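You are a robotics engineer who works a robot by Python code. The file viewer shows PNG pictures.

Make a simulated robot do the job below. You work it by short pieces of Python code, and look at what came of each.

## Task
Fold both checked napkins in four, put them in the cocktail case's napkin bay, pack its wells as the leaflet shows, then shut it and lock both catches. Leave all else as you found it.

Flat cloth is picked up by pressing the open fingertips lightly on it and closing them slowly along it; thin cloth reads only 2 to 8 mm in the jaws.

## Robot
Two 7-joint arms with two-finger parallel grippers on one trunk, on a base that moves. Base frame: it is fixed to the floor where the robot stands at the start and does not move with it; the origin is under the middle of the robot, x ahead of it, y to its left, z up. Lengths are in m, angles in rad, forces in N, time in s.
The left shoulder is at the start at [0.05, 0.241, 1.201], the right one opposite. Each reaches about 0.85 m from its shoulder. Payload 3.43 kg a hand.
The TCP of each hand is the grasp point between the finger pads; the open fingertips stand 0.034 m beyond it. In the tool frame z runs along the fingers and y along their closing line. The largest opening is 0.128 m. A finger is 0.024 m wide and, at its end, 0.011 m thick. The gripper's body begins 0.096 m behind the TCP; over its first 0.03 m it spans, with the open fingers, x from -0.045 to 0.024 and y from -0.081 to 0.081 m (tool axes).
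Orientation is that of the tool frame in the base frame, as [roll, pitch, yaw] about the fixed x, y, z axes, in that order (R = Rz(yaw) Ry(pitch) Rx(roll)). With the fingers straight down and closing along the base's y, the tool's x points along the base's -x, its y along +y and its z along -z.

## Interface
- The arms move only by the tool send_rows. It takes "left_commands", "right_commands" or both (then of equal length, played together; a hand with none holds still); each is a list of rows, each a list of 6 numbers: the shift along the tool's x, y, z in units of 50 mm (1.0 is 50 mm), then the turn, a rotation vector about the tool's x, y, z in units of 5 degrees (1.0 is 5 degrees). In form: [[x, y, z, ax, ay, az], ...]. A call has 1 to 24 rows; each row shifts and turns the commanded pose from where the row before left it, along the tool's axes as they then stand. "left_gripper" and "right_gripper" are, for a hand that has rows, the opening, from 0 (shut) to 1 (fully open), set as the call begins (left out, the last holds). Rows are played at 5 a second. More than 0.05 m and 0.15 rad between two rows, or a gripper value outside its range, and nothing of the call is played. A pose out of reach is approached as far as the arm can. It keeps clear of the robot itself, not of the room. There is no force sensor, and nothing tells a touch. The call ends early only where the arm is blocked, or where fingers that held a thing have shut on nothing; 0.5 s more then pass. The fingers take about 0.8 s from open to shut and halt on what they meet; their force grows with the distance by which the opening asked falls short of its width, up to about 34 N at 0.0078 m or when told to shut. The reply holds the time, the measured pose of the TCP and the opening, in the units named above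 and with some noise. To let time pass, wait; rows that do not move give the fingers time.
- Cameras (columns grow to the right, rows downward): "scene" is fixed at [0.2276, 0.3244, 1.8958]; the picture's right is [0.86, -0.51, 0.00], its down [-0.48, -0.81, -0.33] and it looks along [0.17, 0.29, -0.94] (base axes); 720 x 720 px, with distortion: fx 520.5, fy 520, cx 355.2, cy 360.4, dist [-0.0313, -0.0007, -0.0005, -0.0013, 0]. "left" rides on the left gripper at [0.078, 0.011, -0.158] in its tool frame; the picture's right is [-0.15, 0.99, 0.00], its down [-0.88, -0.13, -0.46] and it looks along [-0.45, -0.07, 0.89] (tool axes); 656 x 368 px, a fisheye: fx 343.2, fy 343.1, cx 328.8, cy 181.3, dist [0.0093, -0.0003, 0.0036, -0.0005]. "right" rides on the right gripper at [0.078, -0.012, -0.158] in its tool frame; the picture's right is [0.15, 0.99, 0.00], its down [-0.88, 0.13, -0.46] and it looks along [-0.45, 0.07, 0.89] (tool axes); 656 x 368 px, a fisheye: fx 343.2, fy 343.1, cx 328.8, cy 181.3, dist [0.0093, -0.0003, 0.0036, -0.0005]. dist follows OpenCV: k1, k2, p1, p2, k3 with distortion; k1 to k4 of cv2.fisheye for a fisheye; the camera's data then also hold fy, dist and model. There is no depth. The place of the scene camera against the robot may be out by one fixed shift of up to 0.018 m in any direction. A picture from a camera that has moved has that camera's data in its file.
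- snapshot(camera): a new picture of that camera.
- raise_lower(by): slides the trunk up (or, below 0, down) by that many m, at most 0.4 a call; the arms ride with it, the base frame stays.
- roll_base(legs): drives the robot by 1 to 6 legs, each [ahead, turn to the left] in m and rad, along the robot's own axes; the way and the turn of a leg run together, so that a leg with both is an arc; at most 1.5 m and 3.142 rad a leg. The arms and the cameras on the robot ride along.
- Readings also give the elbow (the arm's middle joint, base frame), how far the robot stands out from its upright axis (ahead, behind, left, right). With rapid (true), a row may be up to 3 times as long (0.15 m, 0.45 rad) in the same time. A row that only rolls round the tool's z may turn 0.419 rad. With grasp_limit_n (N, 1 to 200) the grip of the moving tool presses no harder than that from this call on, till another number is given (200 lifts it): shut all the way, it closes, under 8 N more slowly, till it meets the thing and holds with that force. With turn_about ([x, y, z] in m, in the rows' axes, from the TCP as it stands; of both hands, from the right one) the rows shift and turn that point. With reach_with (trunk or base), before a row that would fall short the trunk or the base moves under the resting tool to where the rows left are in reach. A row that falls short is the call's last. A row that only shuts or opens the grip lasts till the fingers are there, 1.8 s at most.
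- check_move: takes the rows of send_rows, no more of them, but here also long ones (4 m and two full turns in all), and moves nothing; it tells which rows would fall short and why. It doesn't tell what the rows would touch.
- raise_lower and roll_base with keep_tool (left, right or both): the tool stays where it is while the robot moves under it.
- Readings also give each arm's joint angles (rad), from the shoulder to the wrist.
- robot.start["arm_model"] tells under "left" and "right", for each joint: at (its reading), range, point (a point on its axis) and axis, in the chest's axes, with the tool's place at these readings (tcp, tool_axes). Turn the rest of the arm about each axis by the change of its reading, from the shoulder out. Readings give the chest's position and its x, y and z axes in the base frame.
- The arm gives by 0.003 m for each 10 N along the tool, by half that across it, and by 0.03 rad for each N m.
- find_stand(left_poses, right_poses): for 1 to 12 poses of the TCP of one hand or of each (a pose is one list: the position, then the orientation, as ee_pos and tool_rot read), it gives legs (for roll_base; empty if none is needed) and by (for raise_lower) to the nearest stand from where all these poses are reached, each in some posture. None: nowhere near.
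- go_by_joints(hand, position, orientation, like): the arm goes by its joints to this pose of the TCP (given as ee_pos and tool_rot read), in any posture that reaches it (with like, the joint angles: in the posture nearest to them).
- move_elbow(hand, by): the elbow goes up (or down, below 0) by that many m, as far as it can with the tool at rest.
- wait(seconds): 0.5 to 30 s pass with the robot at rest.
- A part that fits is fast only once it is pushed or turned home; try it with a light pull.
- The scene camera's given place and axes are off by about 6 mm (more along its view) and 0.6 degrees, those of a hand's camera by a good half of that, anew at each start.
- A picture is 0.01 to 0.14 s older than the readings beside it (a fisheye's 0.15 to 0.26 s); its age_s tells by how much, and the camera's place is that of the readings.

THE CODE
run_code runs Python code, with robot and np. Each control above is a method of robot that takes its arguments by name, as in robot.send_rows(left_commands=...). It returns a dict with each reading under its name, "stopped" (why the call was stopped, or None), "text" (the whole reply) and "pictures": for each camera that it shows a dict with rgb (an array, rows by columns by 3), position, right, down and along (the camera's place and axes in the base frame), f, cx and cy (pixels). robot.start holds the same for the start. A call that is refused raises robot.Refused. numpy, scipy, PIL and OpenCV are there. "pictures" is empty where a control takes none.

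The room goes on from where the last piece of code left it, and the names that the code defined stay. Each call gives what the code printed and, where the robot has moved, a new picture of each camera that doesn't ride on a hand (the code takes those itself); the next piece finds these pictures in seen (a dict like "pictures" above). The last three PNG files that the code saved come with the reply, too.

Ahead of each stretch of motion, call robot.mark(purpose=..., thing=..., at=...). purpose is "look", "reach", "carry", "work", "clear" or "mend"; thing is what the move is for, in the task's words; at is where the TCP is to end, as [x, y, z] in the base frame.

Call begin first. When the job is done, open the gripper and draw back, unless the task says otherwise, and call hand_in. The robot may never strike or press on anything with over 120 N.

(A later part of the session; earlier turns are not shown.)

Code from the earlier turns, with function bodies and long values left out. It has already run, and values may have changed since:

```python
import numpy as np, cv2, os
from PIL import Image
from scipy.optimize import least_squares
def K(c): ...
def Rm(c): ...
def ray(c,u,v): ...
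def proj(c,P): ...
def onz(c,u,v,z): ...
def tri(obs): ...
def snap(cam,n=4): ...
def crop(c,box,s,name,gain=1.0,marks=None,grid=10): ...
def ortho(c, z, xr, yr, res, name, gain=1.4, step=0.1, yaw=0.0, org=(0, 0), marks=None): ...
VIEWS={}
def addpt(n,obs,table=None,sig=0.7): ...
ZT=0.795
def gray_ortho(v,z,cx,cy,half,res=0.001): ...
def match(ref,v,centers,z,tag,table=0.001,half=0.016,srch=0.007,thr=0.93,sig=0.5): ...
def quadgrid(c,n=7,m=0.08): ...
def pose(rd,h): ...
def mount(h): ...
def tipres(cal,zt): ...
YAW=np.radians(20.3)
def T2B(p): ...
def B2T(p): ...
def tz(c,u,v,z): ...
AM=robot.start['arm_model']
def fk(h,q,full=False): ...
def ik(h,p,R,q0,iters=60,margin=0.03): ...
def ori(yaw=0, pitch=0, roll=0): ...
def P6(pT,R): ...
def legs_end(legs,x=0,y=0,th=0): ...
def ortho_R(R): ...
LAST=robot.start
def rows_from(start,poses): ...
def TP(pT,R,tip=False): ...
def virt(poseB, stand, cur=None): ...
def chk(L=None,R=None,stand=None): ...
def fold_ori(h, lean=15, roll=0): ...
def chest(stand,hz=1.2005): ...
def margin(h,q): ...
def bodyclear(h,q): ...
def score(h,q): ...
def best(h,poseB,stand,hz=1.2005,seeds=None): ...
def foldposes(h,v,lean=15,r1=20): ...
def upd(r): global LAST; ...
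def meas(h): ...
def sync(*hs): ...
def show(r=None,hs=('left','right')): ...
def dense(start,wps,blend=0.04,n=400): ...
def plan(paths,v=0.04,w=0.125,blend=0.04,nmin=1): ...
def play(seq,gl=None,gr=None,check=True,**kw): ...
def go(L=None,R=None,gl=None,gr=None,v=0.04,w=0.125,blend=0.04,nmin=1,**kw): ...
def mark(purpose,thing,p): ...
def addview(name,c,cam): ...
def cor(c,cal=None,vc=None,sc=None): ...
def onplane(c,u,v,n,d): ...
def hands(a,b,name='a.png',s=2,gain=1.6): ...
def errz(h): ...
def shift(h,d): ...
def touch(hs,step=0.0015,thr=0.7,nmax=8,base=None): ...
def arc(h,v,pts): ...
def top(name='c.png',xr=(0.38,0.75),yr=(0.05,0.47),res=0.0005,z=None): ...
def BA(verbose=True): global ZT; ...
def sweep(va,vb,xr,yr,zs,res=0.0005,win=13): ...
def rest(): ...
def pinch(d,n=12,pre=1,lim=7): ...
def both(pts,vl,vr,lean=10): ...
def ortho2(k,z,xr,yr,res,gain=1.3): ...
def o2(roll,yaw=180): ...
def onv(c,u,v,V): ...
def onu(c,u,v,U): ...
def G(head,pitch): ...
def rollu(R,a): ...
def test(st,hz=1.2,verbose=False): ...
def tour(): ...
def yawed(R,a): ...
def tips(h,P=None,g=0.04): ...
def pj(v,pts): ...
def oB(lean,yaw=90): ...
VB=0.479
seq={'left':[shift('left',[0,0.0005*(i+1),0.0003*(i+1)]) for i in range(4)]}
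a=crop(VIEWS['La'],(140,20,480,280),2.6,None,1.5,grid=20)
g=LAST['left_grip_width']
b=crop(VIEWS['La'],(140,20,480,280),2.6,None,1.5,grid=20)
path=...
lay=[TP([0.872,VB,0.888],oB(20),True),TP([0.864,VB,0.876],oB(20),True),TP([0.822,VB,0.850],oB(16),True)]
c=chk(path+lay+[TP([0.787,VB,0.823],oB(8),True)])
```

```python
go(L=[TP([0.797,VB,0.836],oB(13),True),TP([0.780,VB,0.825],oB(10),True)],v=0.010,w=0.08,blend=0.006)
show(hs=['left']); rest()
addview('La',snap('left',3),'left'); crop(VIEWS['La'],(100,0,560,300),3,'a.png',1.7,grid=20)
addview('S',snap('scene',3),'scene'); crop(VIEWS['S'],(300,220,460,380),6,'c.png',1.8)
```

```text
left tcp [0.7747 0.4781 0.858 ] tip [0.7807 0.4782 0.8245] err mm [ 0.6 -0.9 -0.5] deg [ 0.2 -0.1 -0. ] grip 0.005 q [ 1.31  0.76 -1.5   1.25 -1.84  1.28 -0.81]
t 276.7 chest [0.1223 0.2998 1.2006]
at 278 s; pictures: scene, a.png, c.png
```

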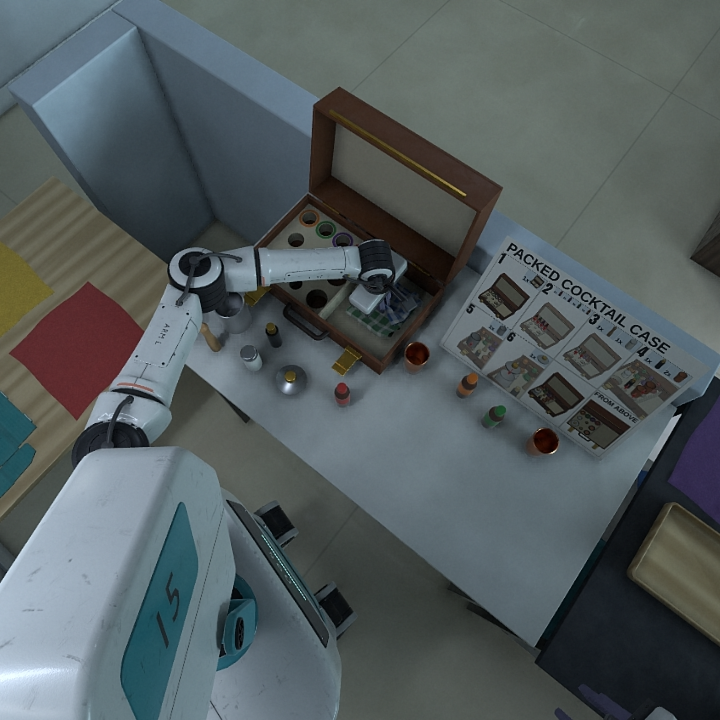

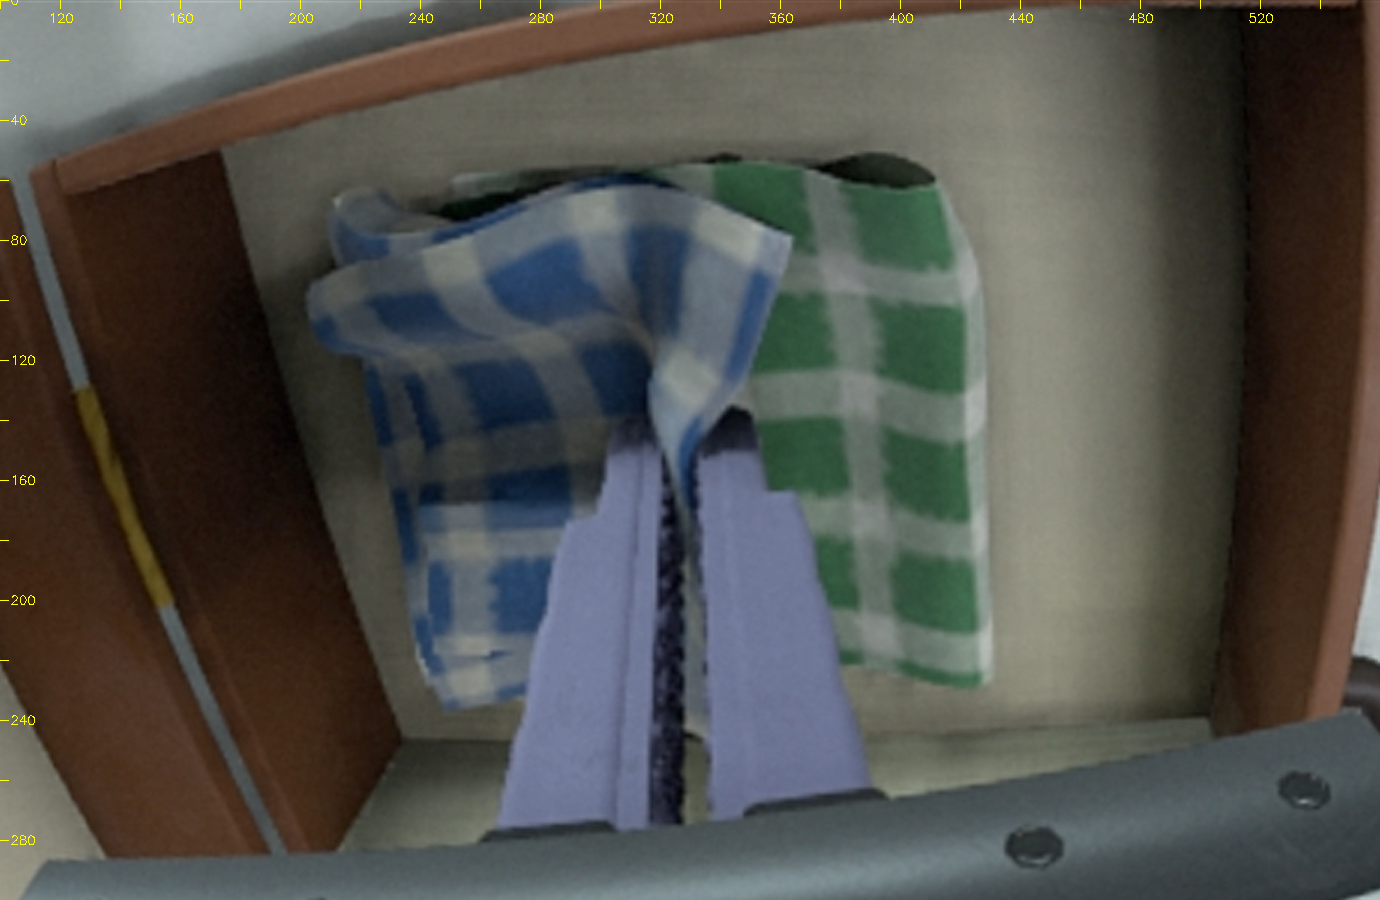

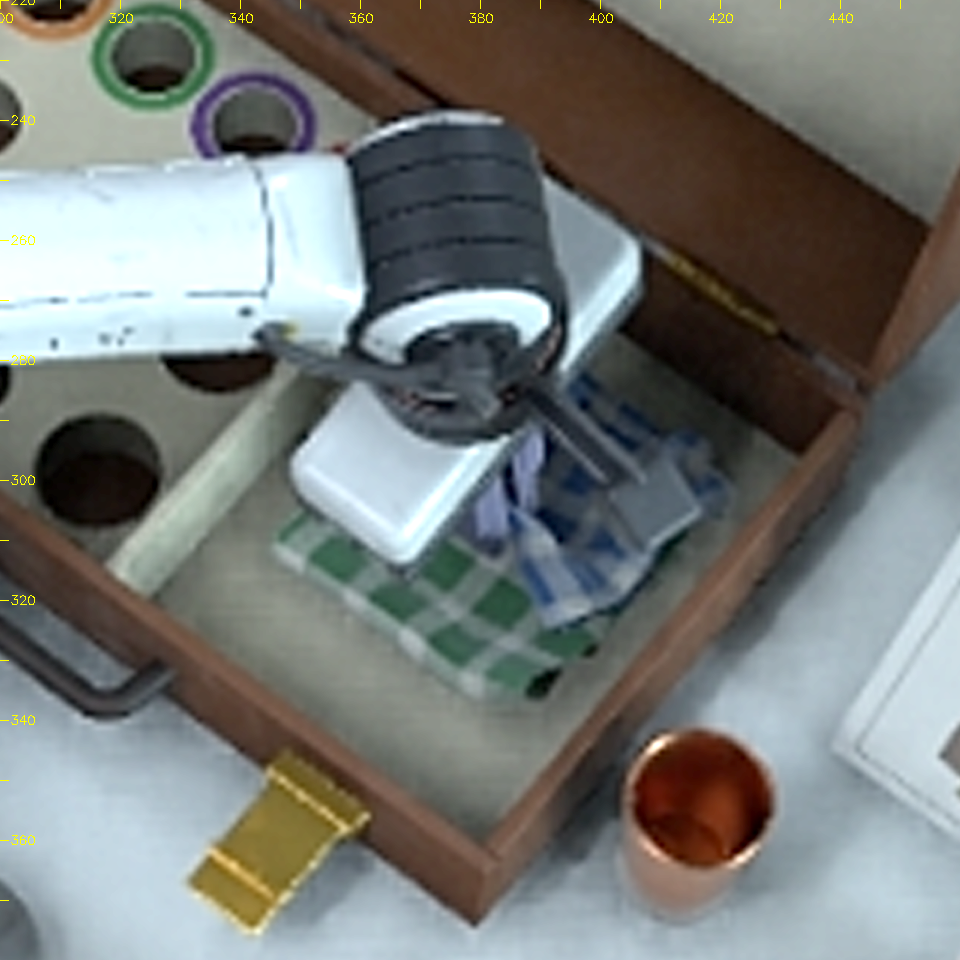

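```python
mark('clear','blue checked napkin',TP([0.735,VB,0.93],oB(5),True))
go(L=[TP([0.754,VB,0.828],oB(5),True)],gl=0.055,v=0.009,nmin=3)
rest(); addview('La',snap('left',3),'left'); crop(VIEWS['La'],(100,0,560,300),3,'a.png',1.7,grid=20)
show(hs=['left'])
```

```text
left tcp [0.7516 0.4787 0.862 ] tip [0.7546 0.4787 0.8281] err mm [ 0.5 -0.3  0.1] deg [-0.  -0.2 -0.1] grip 0.0552 q [ 1.32  0.77 -1.49  1.27 -1.78  1.36 -0.82]
t 279.6 chest [0.1222 0.2999 1.2006]
at 280 s; pictures: scene, a.png
```

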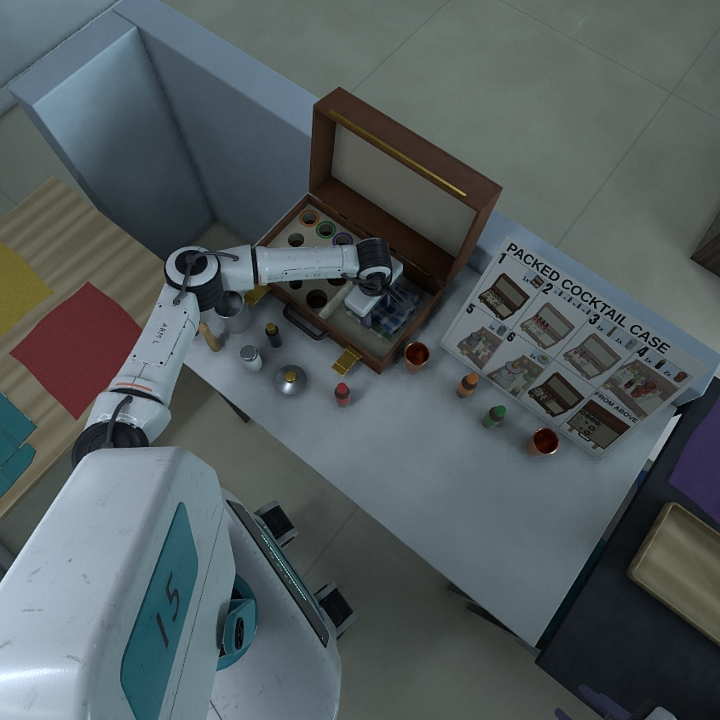

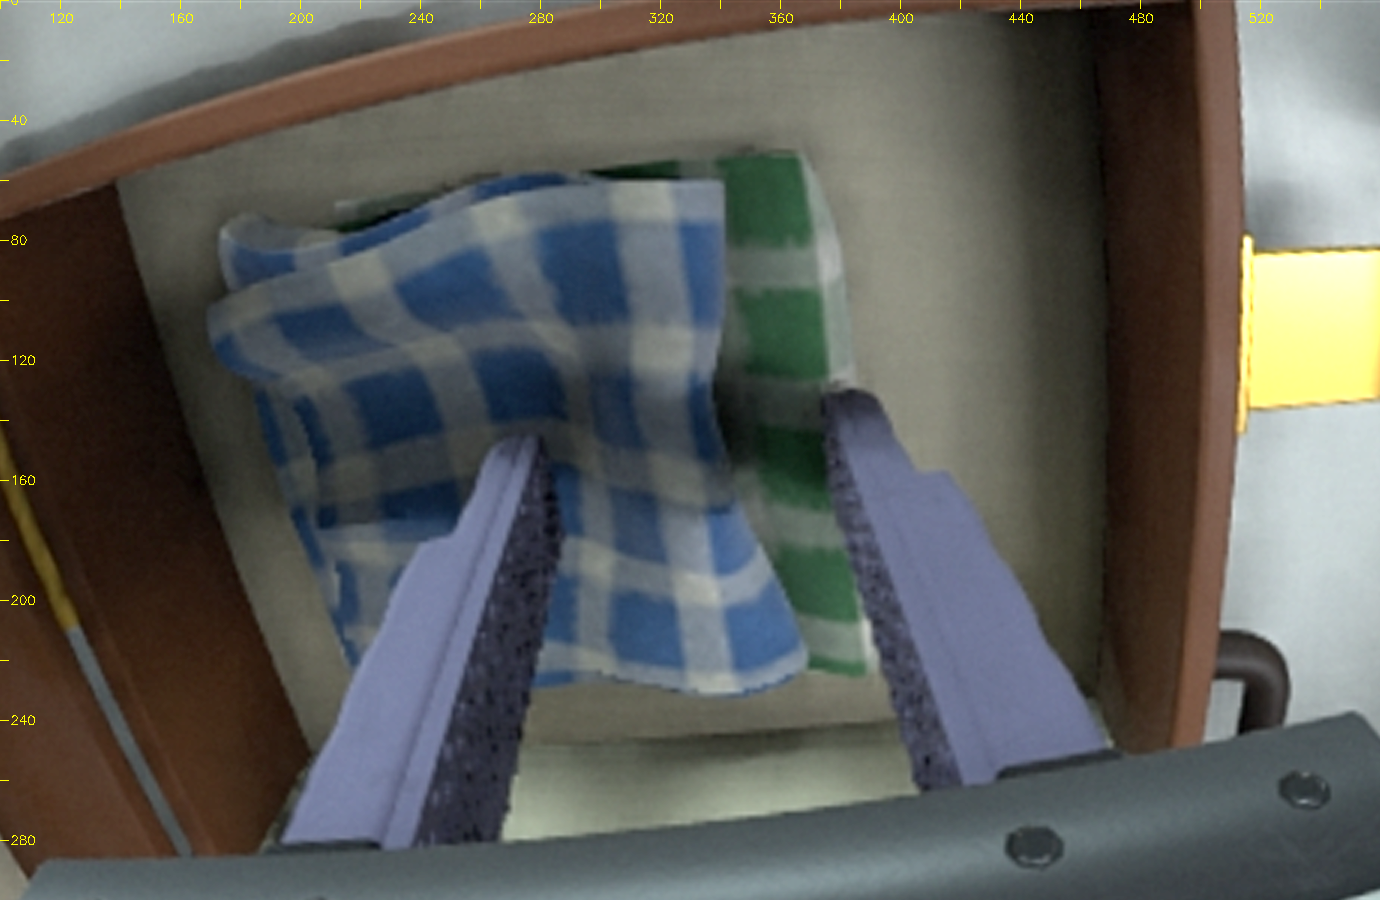

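```python
addview('S',snap('scene',5),'scene'); crop(VIEWS['S'],(340,265,440,350),10,'c.png',2.2,grid=5)
Image.fromarray(np.vstack([np.hstack([ortho2(k,z,(0.70,0.89),(0.40,0.57),0.0003,2.0) for k in('S','La')]) for z in (0.82,0.835)])).save('b.png')
```

```text
at 280 s; pictures: c.png, b.png
```

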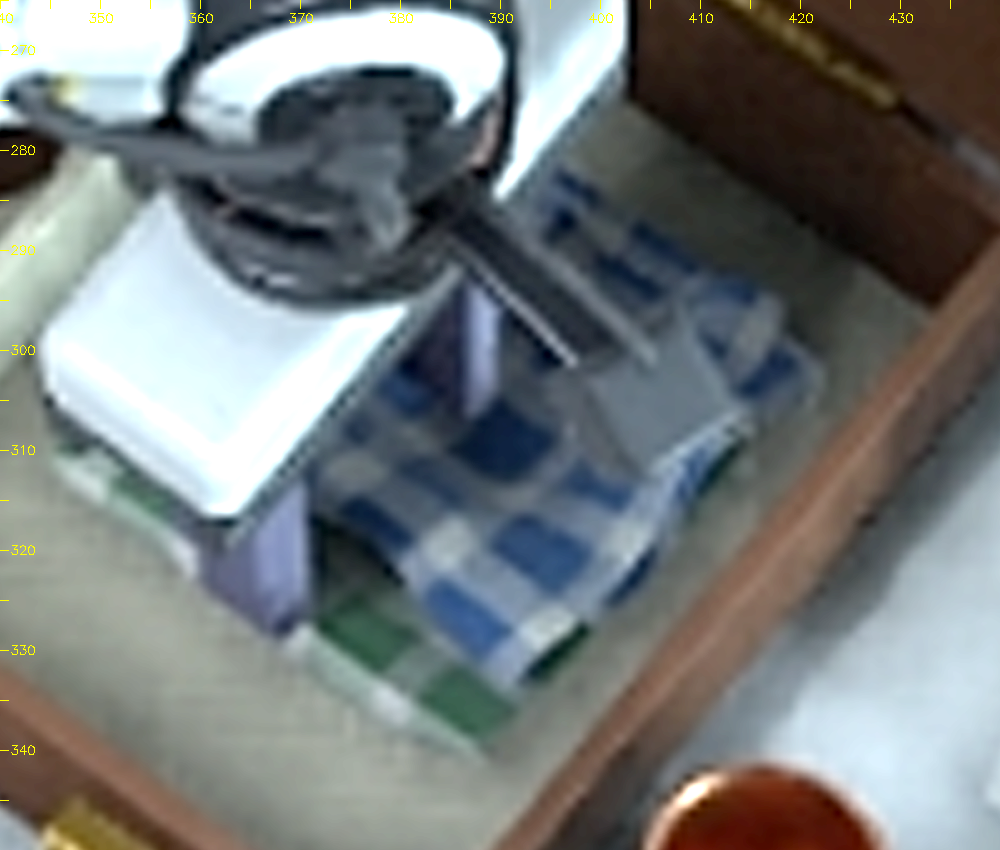

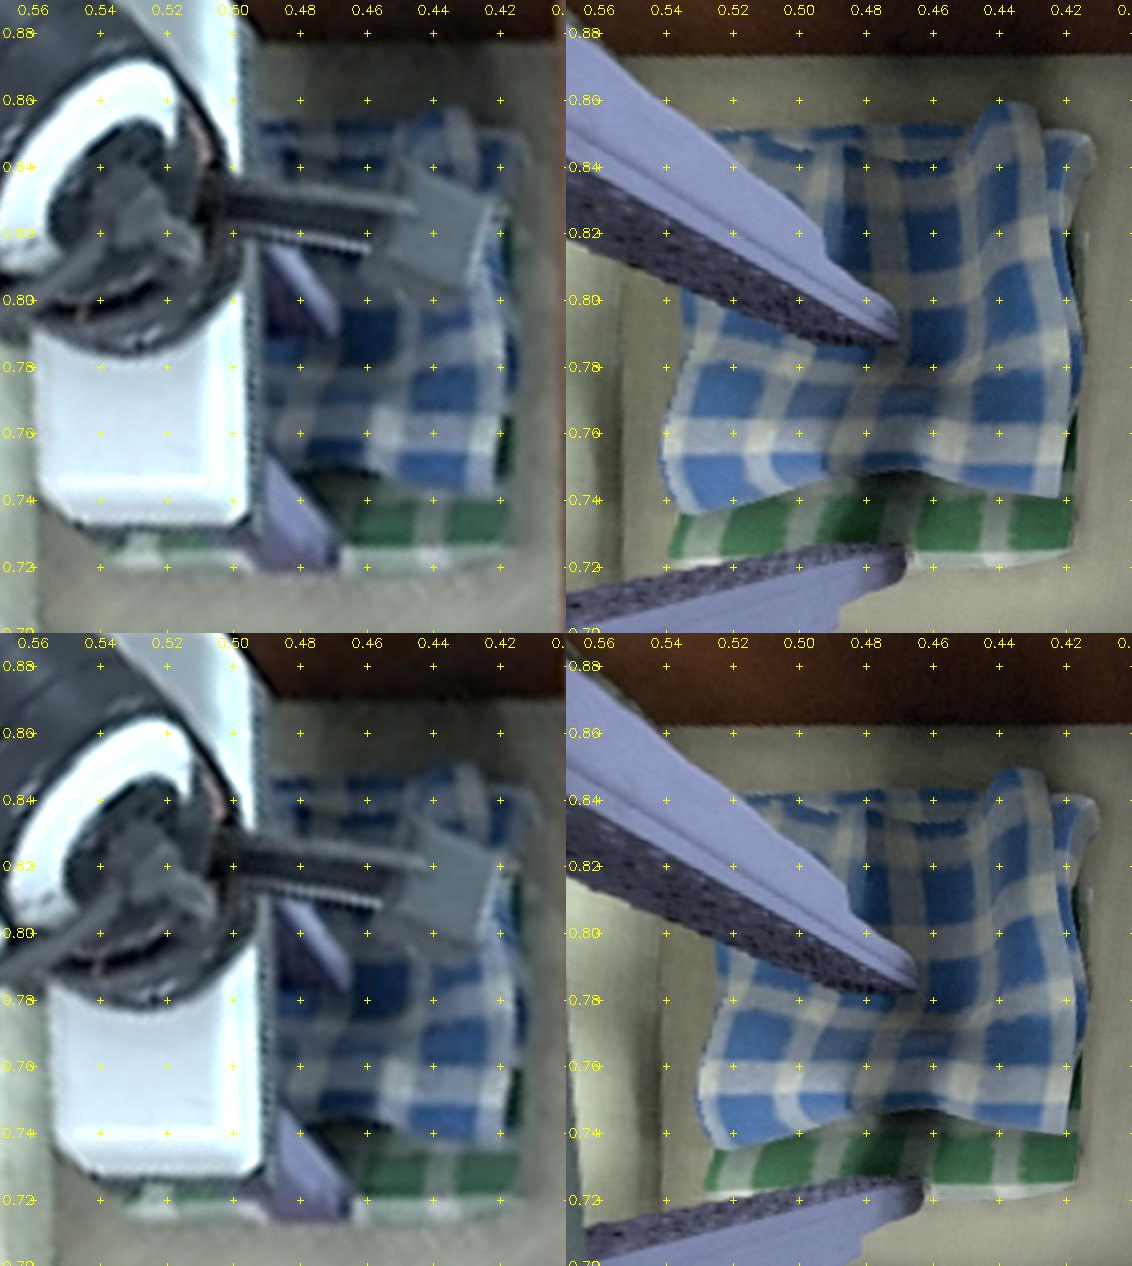

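```python
print(AM['left']['range']); 
p,R,pts,axs=fk('left',LAST['left_joint angles'],True); print('wrist->tcp',np.linalg.norm(pts[5]-p),np.linalg.norm(pts[6]-p),'sh->el',np.linalg.norm(pts[3]-pts[1]),'el->wr',np.linalg.norm(pts[5]-pts[3]),pts[1])
ITEM=dict(red=(0.5597,0.414,0.884),orange=(0.7412,0.221,0.884),green=(0.7196,0.1405,0.884),purple=(0.473,0.783,0.884),muddler=(0.477,0.717,0.88),salt=(0.5007,0.6197,0.845),cup=(0.7218,0.3423,0.845),cup2=(0.738,0.03,0.845),atom=(0.571,0.617,0.85),tin=(0.556,0.726,0.85),tlid=(0.524,0.529,0.815))
WELL=dict(red=(0.85,0.599),orange=(0.85,0.7526),green=(0.85,0.701),purple=(0.85,0.65),muddler=(0.786,0.665),salt=(0.785,0.738),cup=(0.772,0.60),cup2=(0.699,0.60),atom=(0.699,0.662),tin=(0.707,0.735),tlid=(0.707,0.735))
c0=np.array(LAST['chest position']); Rc=np.array(LAST['chest axes']).T
def ikT(h,P,q0=None):
    q,e=ik(h,Rc.T@(P[0]-c0),Rc.T@P[1],LAST[h+'_joint angles'] if q0 is None else q0,iters=80); return q,e
def wd(h,P):
    w=P[0]-P[1][:,2]*WT; sh=c0+Rc@fk(h,LAST[h+'_joint angles'],True)[2][1]; return np.linalg.norm(w-sh)
WT=np.linalg.norm(pts[5]-p)
for pit in (20,25,30,35):
    print('pitch',pit)
    for k in ('red','orange'):
        for hd in(0,15):
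            P=TP([*WELL[k],0.89],G(hd,pit),True); q,e=ikT('left',P); print('  well',k,hd,'wd %.3f'%wd('left',P),'e %.4f'%e,q.round(2))
    for k,hds in(('cup2',(-45,)),('salt',(0,-20,-40)),('muddler',(0,20,-20)),('purple',(0,20,40)),('tlid',(0,-20,-40)),('red',(-10,-25))):
        for hd in hds:
            P=TP(ITEM[k],G(hd,pit),True); q,e=ikT('left',P); print('  item',k,hd,'wd %.3f'%wd('left',P),'e %.4f'%e,q.round(2))
```

```text
[[-1.15192, 2.96706], [-0.40143, 2.56563], [-2.56563, 2.56563], [0.03491, 2.51327], [-2.86234, 2.86234], [-2.00713, 2.00713], [-3.00197, 3.00197]]
wrist->tcp 0.23600019903677155 0.18100011049720377 sh->el 0.31058272304517875 el->wr 0.30068350935237836 [0.05   0.2412 0.    ]
pitch 20
  well red 0 wd 0.538 e 0.0002 [ 1.34  0.92 -1.35  1.12 -1.86  1.22  0.45]
  well red 15 wd 0.538 e 0.0000 [ 1.35  0.88 -1.37  1.12 -1.95  1.28  0.77]
  well orange 0 wd 0.580 e 0.0000 [ 1.33  1.02 -1.31  0.77 -1.69  1.17 -0.02]
  well orange 15 wd 0.574 e 0.0000 [ 1.34  1.01 -1.33  0.83 -1.8   1.18  0.34]
  item cup2 -45 wd 0.625 e 0.0131 [ 1.38 -0.37 -1.57  0.29 -1.74  1.05  0.14]
  item salt 0 wd 0.229 e 0.0054 [ 1.03  1.85 -1.61  2.48 -2.29  0.95  1.13]
  item salt -20 wd 0.248 e 0.0000 [ 1.02  1.93 -1.61  2.44 -2.12  0.77  0.61]
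  item salt -40 wd 0.275 e 0.0001 [ 1.03  1.95 -1.6   2.34 -1.81  0.71 -0.01]
  item muddler 0 wd 0.259 e 0.0001 [ 1.13  2.23 -1.63  2.4  -1.9   0.78  0.55]
  item muddler 20 wd 0.240 e 0.0001 [ 1.14  2.16 -1.62  2.47 -2.09  0.94  1.11]
  item muddler -20 wd 0.286 e 0.0001 [ 1.14  2.24 -1.64  2.3  -1.62  0.74 -0.06]
  item purple 0 wd 0.309 e 0.0002 [ 1.16  2.3  -1.66  2.22 -1.66  0.75  0.19]
  item purple 20 wd 0.285 e 0.0000 [ 1.15  2.27 -1.64  2.3  -1.9   0.83  0.78]
  item purple 40 wd 0.274 e 0.0000 [ 1.16  2.19 -1.61  2.34 -2.04  1.01  1.29]
  item tlid 0 wd 0.243 e 0.0000 [ 0.95  1.42 -1.54  2.46 -2.46  1.23  1.47]
  item tlid -20 wd 0.250 e 0.0003 [ 0.96  1.53 -1.55  2.43 -2.37  1.01  1.02]
  item tlid -40 wd 0.269 e 0.0000 [ 0.98  1.6  -1.55  2.36 -2.17  0.85  0.49]
  item red -10 wd 0.265 e 0.0000 [ 1.19  1.02 -1.42  2.37 -2.18  1.53  1.4 ]
  item red -25 wd 0.265 e 0.0000 [ 1.19  1.12 -1.42  2.38 -2.13  1.39  1.08]
pitch 25
  well red 0 wd 0.518 e 0.0000 [ 1.3   0.99 -1.35  1.25 -1.93  1.13  0.54]
  well red 15 wd 0.518 e 0.0000 [ 1.31  0.93 -1.36  1.25 -2.05  1.22  0.87]
  well orange 0 wd 0.562 e 0.0000 [ 1.27  1.11 -1.31  0.94 -1.7   1.06  0.06]
  well orange 15 wd 0.554 e 0.0000 [ 1.29  1.09 -1.33  1.01 -1.86  1.09  0.45]
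  item cup2 -45 wd 0.605 e 0.0003 [ 1.32 -0.31 -1.41  0.42 -1.98  1.02  0.22]
  item salt 0 wd 0.217 e 0.0165 [ 1.02  1.88 -1.68  2.48 -2.45  0.85  1.21]
  item salt -20 wd 0.241 e 0.0000 [ 1.    1.99 -1.68  2.46 -2.28  0.64  0.69]
  item salt -40 wd 0.275 e 0.0002 [ 1.    2.   -1.64  2.34 -1.8   0.55 -0.08]
  item muddler 0 wd 0.249 e 0.0002 [ 1.11  2.29 -1.7   2.44 -2.04  0.65  0.62]
  item muddler 20 wd 0.224 e 0.0097 [ 1.13  2.19 -1.68  2.48 -2.24  0.86  1.18]
  item muddler -20 wd 0.284 e 0.0000 [ 1.11  2.3  -1.69  2.31 -1.59  0.59 -0.15]
  item purple 0 wd 0.300 e 0.0000 [ 1.13  2.35 -1.71  2.25 -1.7   0.59  0.18]
  item purple 20 wd 0.271 e 0.0000 [ 1.14  2.31 -1.7   2.36 -2.07  0.73  0.89]
  item purple 40 wd 0.255 e 0.0001 [ 1.16  2.21 -1.67  2.41 -2.22  0.98  1.42]
  item tlid 0 wd 0.230 e 0.0047 [ 0.89  1.42 -1.56  2.48 -2.63  1.22  1.55]
  item tlid -20 wd 0.240 e 0.0000 [ 0.9   1.57 -1.59  2.47 -2.56  0.93  1.12]
  item tlid -40 wd 0.264 e 0.0001 [ 0.93  1.66 -1.58  2.38 -2.28  0.7   0.53]
  item red -10 wd 0.247 e 0.0000 [ 1.14  1.04 -1.43  2.44 -2.32  1.53  1.45]
  item red -25 wd 0.247 e 0.0000 [ 1.14  1.16 -1.43  2.44 -2.26  1.34  1.13]
pitch 30
  well red 0 wd 0.499 e 0.0000 [ 1.25  1.05 -1.34  1.36 -2.01  1.05  0.63]
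  well red 15 wd 0.499 e 0.0001 [ 1.27  0.98 -1.36  1.36 -2.15  1.18  0.97]
  well orange 0 wd 0.544 e 0.0000 [ 1.22  1.19 -1.3   1.08 -1.72  0.94  0.14]
  well orange 15 wd 0.535 e 0.0001 [ 1.24  1.16 -1.33  1.14 -1.93  1.    0.56]
  item cup2 -45 wd 0.587 e 0.0000 [ 1.28 -0.17 -1.44  0.7  -2.09  0.97  0.39]
  item salt 0 wd 0.208 e 0.0248 [ 1.04  1.9  -1.8   2.48 -2.68  0.76  1.33]
  item salt -20 wd 0.238 e 0.0001 [ 1.04  2.03 -1.8   2.47 -2.47  0.52  0.79]
  item salt -40 wd 0.278 e 0.0001 [ 0.95  2.04 -1.68  2.33 -1.75  0.38 -0.18]
  item muddler 0 wd 0.242 e 0.0003 [ 1.11  2.33 -1.79  2.46 -2.22  0.52  0.71]
  item muddler 20 wd 0.211 e 0.0213 [ 1.18  2.22 -1.8   2.48 -2.41  0.79  1.23]
  item muddler -20 wd 0.284 e 0.0000 [ 1.08  2.34 -1.76  2.31 -1.52  0.43 -0.27]
  item purple 0 wd 0.295 e 0.0001 [ 1.09  2.39 -1.77  2.27 -1.76  0.42  0.2 ]
  item purple 20 wd 0.258 e 0.0000 [ 1.16  2.36 -1.78  2.4  -2.28  0.65  1.01]
  item purple 40 wd 0.239 e 0.0002 [ 1.14  2.22 -1.73  2.47 -2.43  0.97  1.56]
  item tlid 0 wd 0.221 e 0.0134 [ 0.82  1.41 -1.58  2.48 -2.82  1.21  1.63]
  item tlid -20 wd 0.233 e 0.0017 [ 0.85  1.61 -1.63  2.48 -2.78  0.85  1.25]
  item tlid -40 wd 0.262 e 0.0000 [ 0.9   1.7  -1.63  2.39 -2.44  0.56  0.62]
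  item red -10 wd 0.231 e 0.0033 [ 1.09  1.04 -1.44  2.48 -2.47  1.54  1.49]
  item red -25 wd 0.231 e 0.0038 [ 1.08  1.2  -1.43  2.48 -2.4   1.29  1.17]
pitch 35
  well red 0 wd 0.482 e 0.0002 [ 1.2   1.1  -1.34  1.46 -2.12  0.97  0.73]
  well red 15 wd 0.482 e 0.0000 [ 1.22  1.02 -1.35  1.45 -2.27  1.14  1.07]
  well orange 0 wd 0.528 e 0.0000 [ 1.17  1.26 -1.31  1.18 -1.76  0.81  0.21]
  well orange 15 wd 0.517 e 0.0001 [ 1.19  1.22 -1.34  1.26 -2.03  0.91  0.68]
  item cup2 -45 wd 0.570 e 0.0000 [ 1.24 -0.08 -1.45  0.87 -2.21  0.92  0.51]
  item salt 0 wd 0.204 e 0.0293 [ 1.52  2.03 -2.29  2.48 -2.83  0.75  1.21]
  item salt -20 wd 0.238 e 0.0003 [ 1.13  2.08 -1.96  2.47 -2.68  0.43  0.88]
  item salt -40 wd 0.284 e 0.0003 [ 0.9   2.06 -1.73  2.31 -1.6   0.21 -0.38]
  item muddler 0 wd 0.238 e 0.0000 [ 1.17  2.38 -1.91  2.47 -2.42  0.44  0.8 ]
  item muddler 20 wd 0.202 e 0.0302 [ 1.27  2.26 -1.95  2.48 -2.61  0.73  1.29]
  item muddler -20 wd 0.286 e 0.0000 [ 1.04  2.36 -1.83  2.3  -1.34  0.27 -0.5 ]
  item purple 0 wd 0.292 e 0.0002 [ 1.04  2.41 -1.84  2.28 -1.88  0.24  0.28]
  item purple 20 wd 0.249 e 0.0000 [ 1.21  2.4  -1.89  2.43 -2.51  0.61  1.14]
  item purple 40 wd 0.226 e 0.0086 [ 1.17  2.21 -1.83  2.48 -2.62  0.96  1.66]
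  item tlid 0 wd 0.217 e 0.0283 [-0.37  1.2  -0.29  2.48 -2.83  1.27  1.27]
  item tlid -20 wd 0.231 e 0.0120 [ 1.75  1.73 -2.54  2.48 -2.83  0.79  1.14]
  item tlid -40 wd 0.264 e 0.0002 [ 0.92  1.74 -1.74  2.38 -2.67  0.43  0.77]
  item red -10 wd 0.219 e 0.0151 [ 1.03  1.02 -1.47  2.48 -2.62  1.54  1.52]
  item red -25 wd 0.218 e 0.0158 [ 1.02  1.22 -1.44  2.48 -2.54  1.22  1.19]
at 280 s; pictures: none, as the robot has not moved
```

```python
PIT=22
def back(P,d): return (P[0]-P[1][:,2]*d,P[1])
Pg=TP([0.5597+0.004,0.414-0.0015,0.884],G(-20,PIT),True)
Lp=[TP([0.752,VB,0.90],oB(5),True),TP([0.66,0.45,0.965],ori(120,-10),True),back(Pg,0.055)]
c=chk(Lp+[Pg]); print(c['text'][:300])
mark('reach','red bottle',Pg)
go(L=Lp,gl=0.045,v=0.03,w=0.125,blend=0.035)
show(hs=['left']); rest()
addview('Lr',snap('left',4),'left'); crop(VIEWS['Lr'],(0,0,656,368),2,'a.png',1.4,grid=20)
addview('S',snap('scene',4),'scene')
ortho(cor('S'),0.82,(0.64,0.92),(0.37,0.80),0.0004,'b.png',yaw=YAW,step=0.02,gain=1.9)
```

```text
every row is in reach
left tcp [0.5327 0.4238 0.9667] tip [0.5446 0.4194 0.9352] err mm [ 0.3 -0.1  0.2] deg [-0.1  0.2  0.1] grip 0.0444 q [ 1.31  1.14 -1.36  2.49 -2.02  1.51  1.23]
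t 283.0 chest [0.1223 0.2999 1.2006]
at 284 s; pictures: scene, a.png, b.png
```

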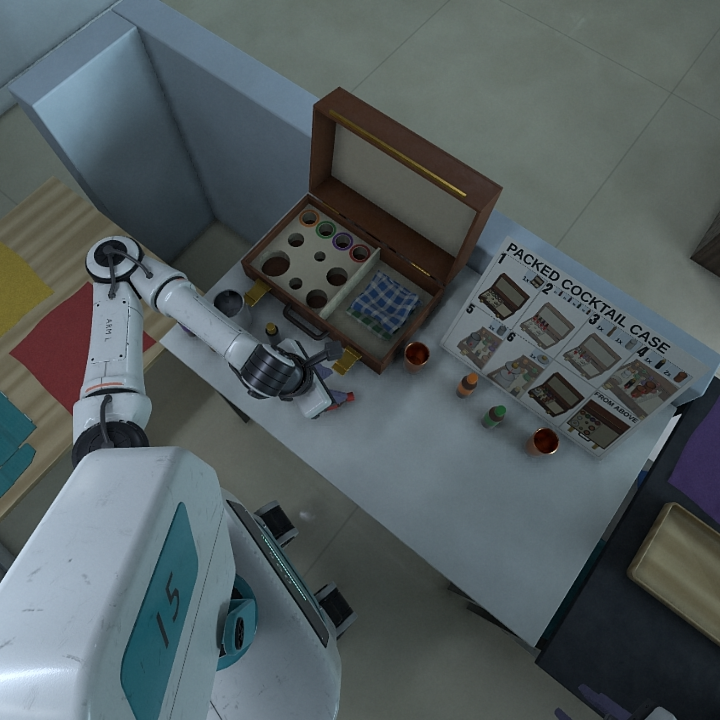

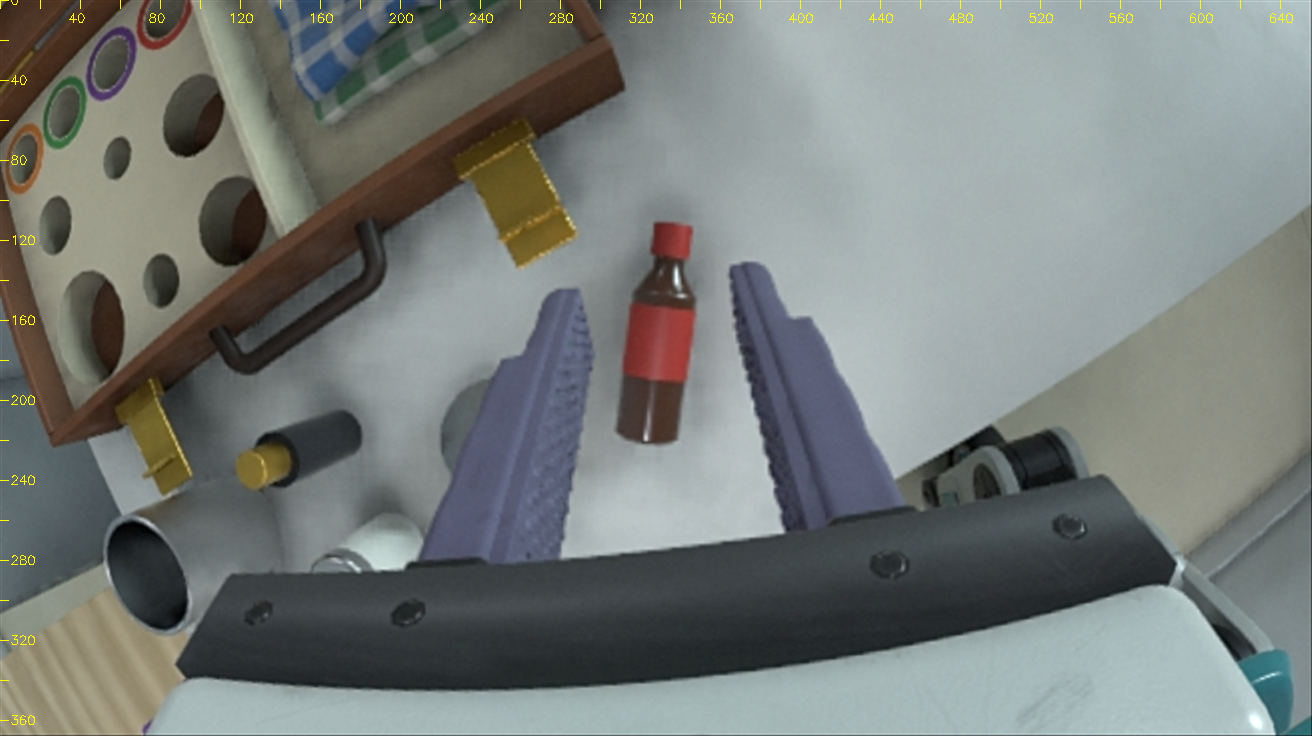

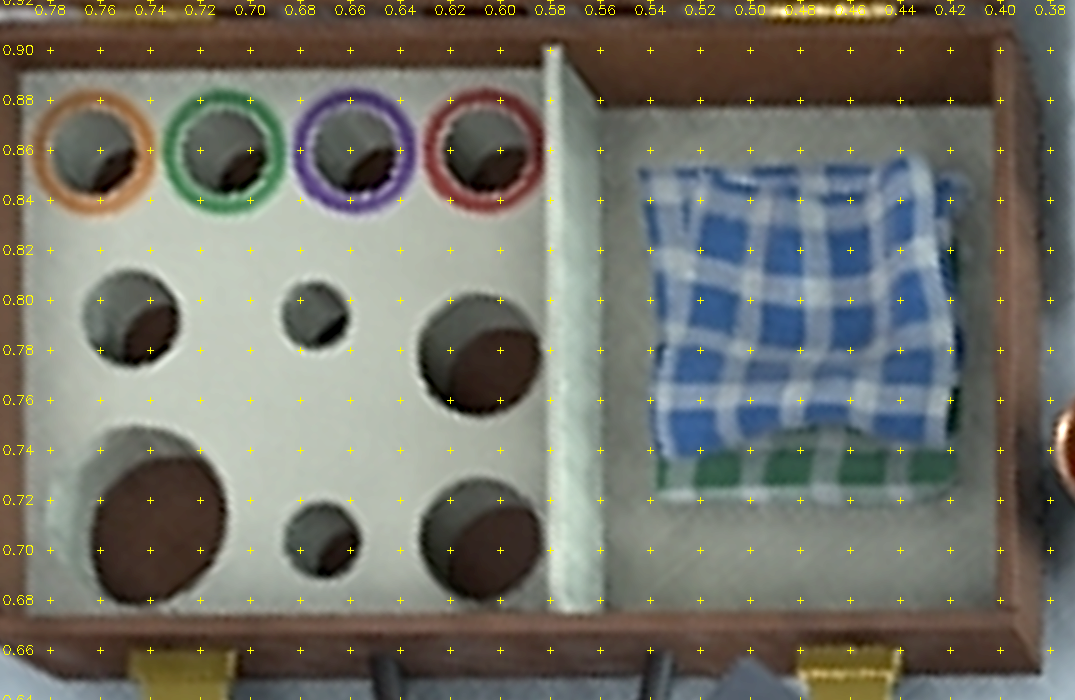

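```python
X,Q=dense(TP([0.754,VB,0.828],oB(5),True),Lp,0.035)
d=[]
for p,R in zip(X,Q):
    for g in (0.045,0.077):
        for t in tips('left',(p,R),g):
            t=B2T(t); d.append((np.linalg.norm(t-[0.5597,0.414,0.901]),*t))
d=np.array(d); print('closest fingertip corner to the cap top',d[d[:,0].argmin()].round(4)); 
near=d[np.hypot(d[:,1]-0.5597,d[:,2]-0.414)<0.08]; print('lowest within 8 cm',near[:,3].min())
print(LAST['text'])
for nm,px in dict(cap=(336,111),base=(324,221)).items(): print(nm,tz(cor('Lr'),*px,ZT+0.0155) if True else 0)
crop(VIEWS['S'],(270,330,400,450),8,'c.png',1.8)
Image.fromarray(ortho2('Lr',ZT+0.0155,(0.46,0.64),(0.33,0.51),0.0002,1.4)).save('b.png')
crop(VIEWS['Lr'],(280,90,390,240),6,'a.png',1.4)
```

```text
closest fingertip corner to the cap top [0.0378 0.5497 0.4117 0.9374]
lowest within 8 cm 0.9304998328801825
time_s: 283.5
left_ee_pos: [0.3529, 0.5825, 0.9668]
left_tool_rot: [3.138, -0.382, 0.007]
left_grip_width: 0.0444
left_joint angles: [1.309, 1.14, -1.358, 2.491, -2.016, 1.508, 1.225]
left_elbow: [0.144, 0.857, 1.166]
right_ee_pos: [0.4172, -0.0582, 1.0309]
right_tool_rot: [3.14, -0.173, 1.684]
right_grip_width: 0.0401
right_joint angles: [1.246, 1.545, -1.037, 1.897, -1.347, 1.707, -1.185]
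right_elbow: [0.151, -0.214, 1.202]
trunk travel left (down, up): [-0.372, 0.029]
robot x, y, heading: [0.0054, 0.3262, 0.116]
stands out: [0.42, 0.28, 0.58, 0.61]
chest position: [0.0107, 0.3237, 1.2006]
chest axes: [[0.9934, 0.1146, 0.0], [-0.1146, 0.9934, 0.0], [0.0, 0.0, 1.0]]
cap [0.5811 0.4001 0.8132]
base [0.4914 0.4611 0.8132]
at 284 s; pictures: c.png, b.png, a.png
```

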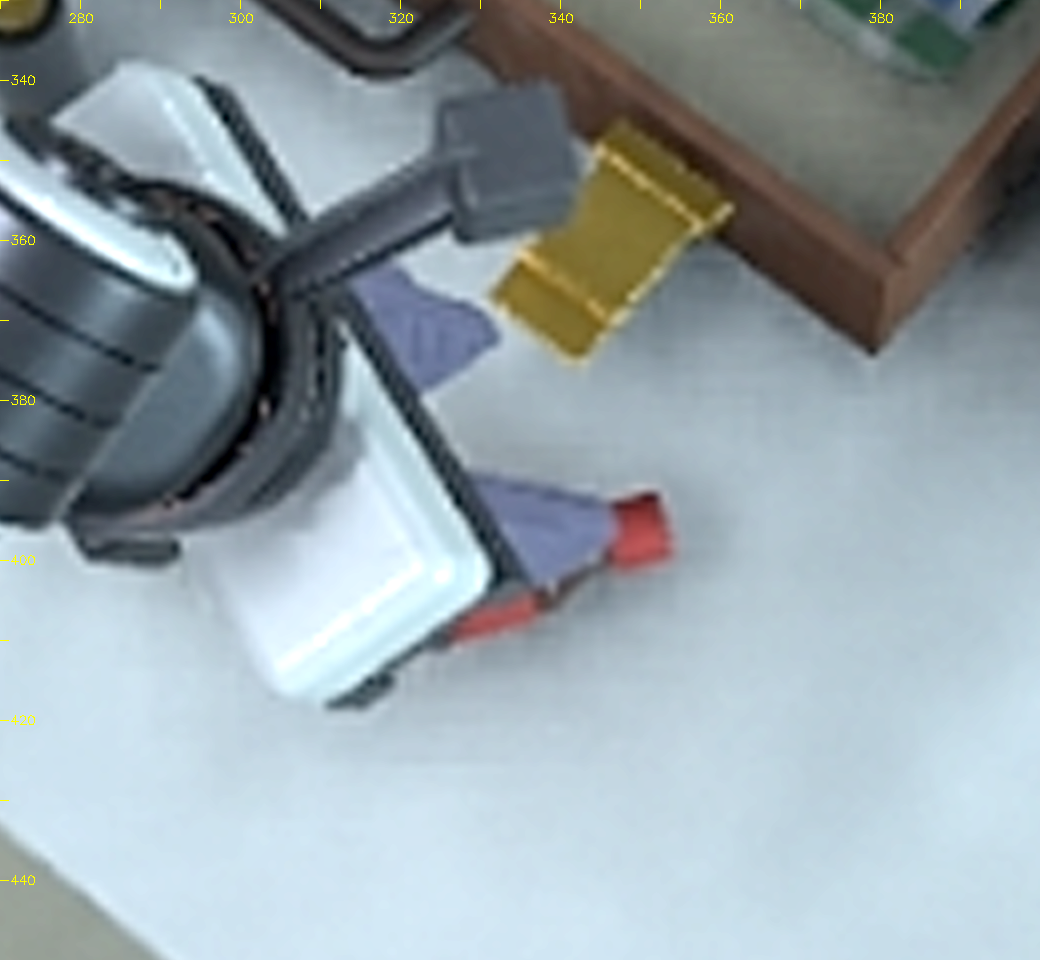

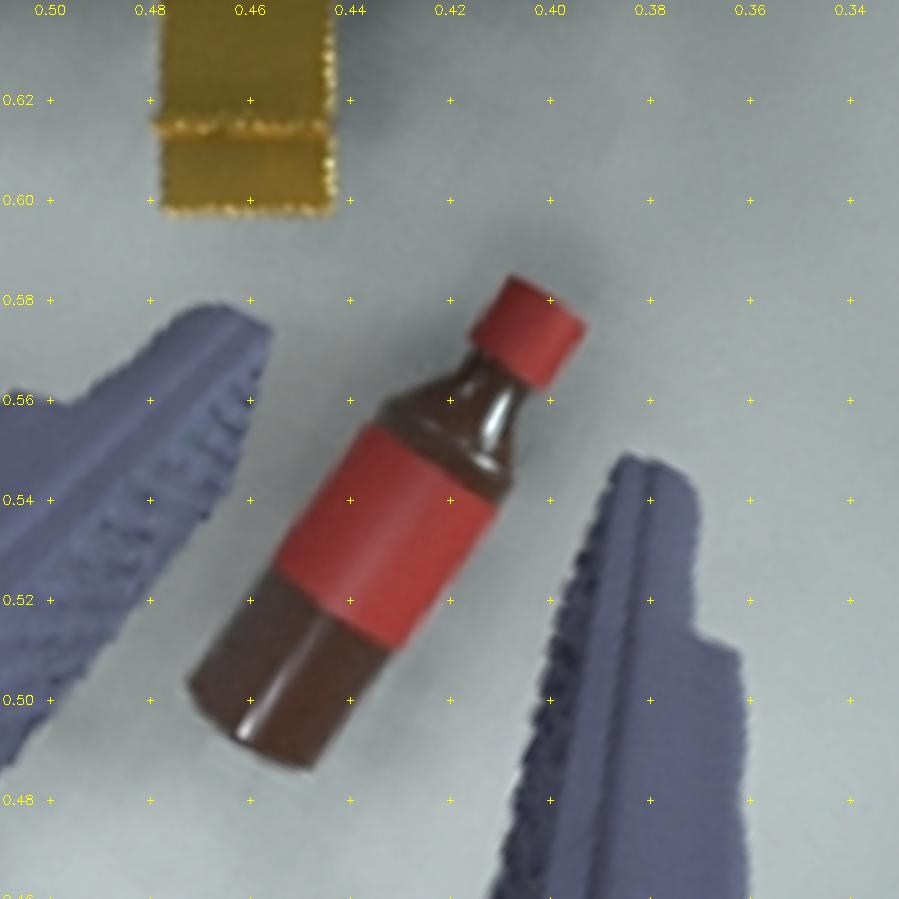

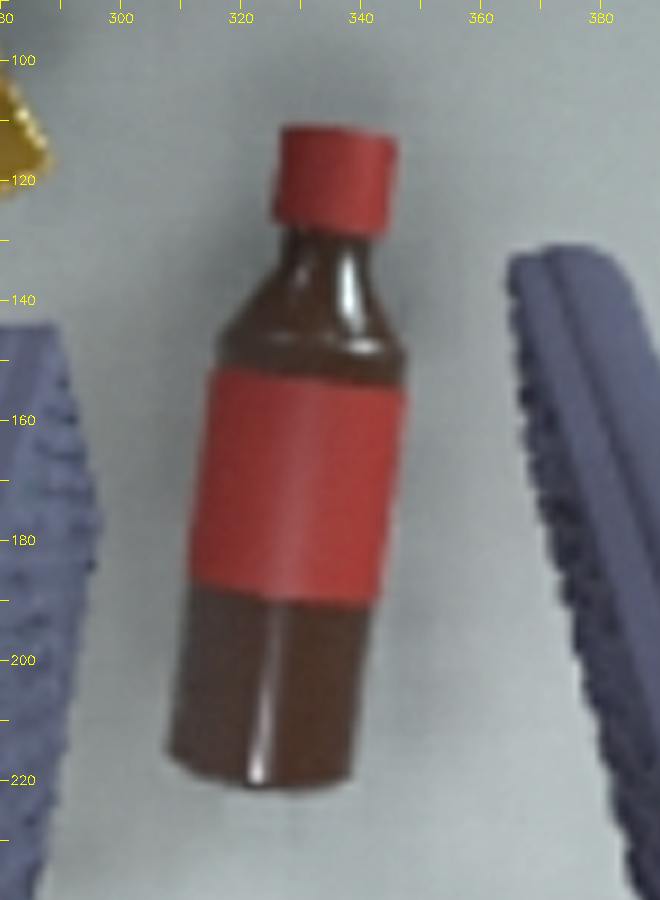

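```python
def circ(c,n=48):
    a=np.linspace(0,2*np.pi,n,endpoint=False); return np.array([T2B([c[0]+c[3]*np.cos(t),c[1]+c[3]*np.sin(t),c[2]]) for t in a])
from scipy.ndimage import map_coordinates
def edgepts(view,c,w=0.003,n=48,chan=None,sign=0,minq=4,arc=None):
    # radial edge points (pixels) of a level circle c=(u,v,z,r)
    V=cor(view); img=V['rgb'].astype(float); out=[]
    for t in np.linspace(0,2*np.pi,n,endpoint=False):
        if arc is not None and not any(((np.degrees(t)-a0)%360)<=(a1-a0) for a0,a1 in arc): continue
        rr=c[3]+np.linspace(-w,w,41)
        P=np.array([T2B([c[0]+r*np.cos(t),c[1]+r*np.sin(t),c[2]]) for r in rr]); uv=proj(V,P)
        if uv.min()<1 or uv[:,0].max()>img.shape[1]-2 or uv[:,1].max()>img.shape[0]-2: continue
        s=np.stack([map_coordinates(img[...,k],[uv[:,1],uv[:,0]],order=3,prefilter=False) for k in range(3)],-1)
        g=np.gradient(s,axis=0)/np.linalg.norm(uv[1]-uv[0])
        m=np.linalg.norm(g,axis=1) if chan is None else (g@np.array(chan,float))*(sign or 1)
        i=m.argmax()
        if i in(0,40) or m[i]<minq: continue
        out.append(uv[i])
    return np.array(out).reshape(-1,2)
def fitcirc(views,c0,free=(0,1,2,3),w=0.003,it=3,verbose=True,**kw):
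    c=np.array(c0,float); free=list(free)
    for k in range(it):
        E={v:edgepts(v,c,w*(1 if k==0 else 0.7),**kw) for v in views}
        def res(x):
            cc=c.copy(); cc[free]=x; r=[]
            for v,e in E.items():
                if len(e)==0: continue
                V=cor(v); P=np.array([B2T(onz(V,a,b,cc[2])) for a,b in e]); dist=np.linalg.norm(V['position']-T2B(cc[:3]))
                r.append((np.hypot(P[:,0]-cc[0],P[:,1]-cc[1])-cc[3])/dist*V['f'])
            return np.concatenate(r)
        s=least_squares(res,c[free],loss='cauchy',f_scale=0.4,x_scale=0.001); c[free]=s.x
    if verbose: print(c.round(4),{v:len(e) for v,e in E.items()},'med px %.2f'%np.median(np.abs(s.fun)))
    return c
W0=dict(red=(0.85,0.599,0.017),purple=(0.85,0.65,0.017),green=(0.85,0.701,0.017),orange=(0.85,0.7526,0.017),muddler=(0.786,0.665,0.0135),salt=(0.785,0.738,0.019),cup=(0.772,0.60,0.024),cup2=(0.699,0.60,0.024),atom=(0.699,0.662,0.015),tin=(0.707,0.735,0.036))
for k in ('muddler','salt','cup','cup2','atom'):
    u_,v_,r_=W0[k]; print(k); 
    for vs in (['S0','Lr'],['S0','Lb1'],['Lr','Lb1']):
        if 'Lb1' in vs and k not in('cup2',): continue
        fitcirc(vs,(u_,v_,0.838,r_),chan=(1,1,1),w=0.004)
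Image.fromarray(np.hstack([ortho2(k,0.838,(0.66,0.89),(0.55,0.79),0.0003,1.7) for k in('S0','Lr')])).save('a.png')
ba=np.array([0.4945,0.4597]); ax=np.array([0.580,0.4002])-ba; HD=np.degrees(np.arctan2(ax[1],ax[0])); ax/=np.linalg.norm(ax); print(HD)
for lean in(15,20,25,30):
    P=TP([*(ba+0.062*ax),ZT+0.008],G(HD,-lean),True); q,e=ikT('left',P); print('pick',lean,e.round(4),q.round(2),chk([back(P,0.05),P])['text'][:80])
for hd in(-10,0,15,30):
    P=TP([0.858,0.599,0.868],G(hd,70),True); q,e=ikT('left',P); print('well',hd,e.round(4),q.round(2),'elbow',B2T(c0+Rc@fk('left',q,True)[2][3]).round(3))
```

```text
muddler
[0.786  0.6661 0.8387 0.0133] {'S0': 48, 'Lr': 48} med px 0.09
salt
[0.7846 0.7382 0.839  0.0192] {'S0': 48, 'Lr': 48} med px 0.07
cup
[0.7703 0.6017 0.8387 0.0242] {'S0': 48, 'Lr': 48} med px 0.12
cup2
[0.6976 0.6006 0.84   0.0241] {'S0': 47, 'Lr': 48} med px 0.12
[0.6982 0.601  0.8381 0.0241] {'S0': 47, 'Lb1': 48} med px 0.13
[0.6982 0.601  0.8387 0.0242] {'Lr': 48, 'Lb1': 48} med px 0.25
atom
[0.6972 0.6624 0.8402 0.0152] {'S0': 48, 'Lr': 48} med px 0.08
-34.83430512045732
pick 15 0.0 [ 1.23  0.75 -1.55  1.75 -1.7   1.62  0.64] every row is in reach
pick 20 0.0001 [ 1.23  0.69 -1.56  1.65 -1.65  1.68  0.61] every row is in reach
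pick 25 0.0 [ 1.24  0.62 -1.57  1.53 -1.6   1.74  0.57] every row is in reach
pick 30 0.0 [ 1.24  0.55 -1.58  1.41 -1.57  1.8   0.52] every row is in reach
well -10 0.0 [ 0.11  0.82 -0.19  1.54 -2.82  0.34  0.55] elbow [0.322 0.731 0.991]
well 0 0.0002 [ 0.19  0.13  0.4   1.6  -2.83  0.63 -0.27] elbow [0.313 0.55  0.903]
well 15 0.0461 [ 1.7   0.69 -2.54  1.55 -2.83  1.1   2.32] elbow [0.512 0.647 1.215]
well 30 0.0 [ 1.6   0.61 -2.48  1.48 -2.79  1.28  2.43] elbow [0.521 0.625 1.192]
at 284 s; pictures: scene, a.png
```

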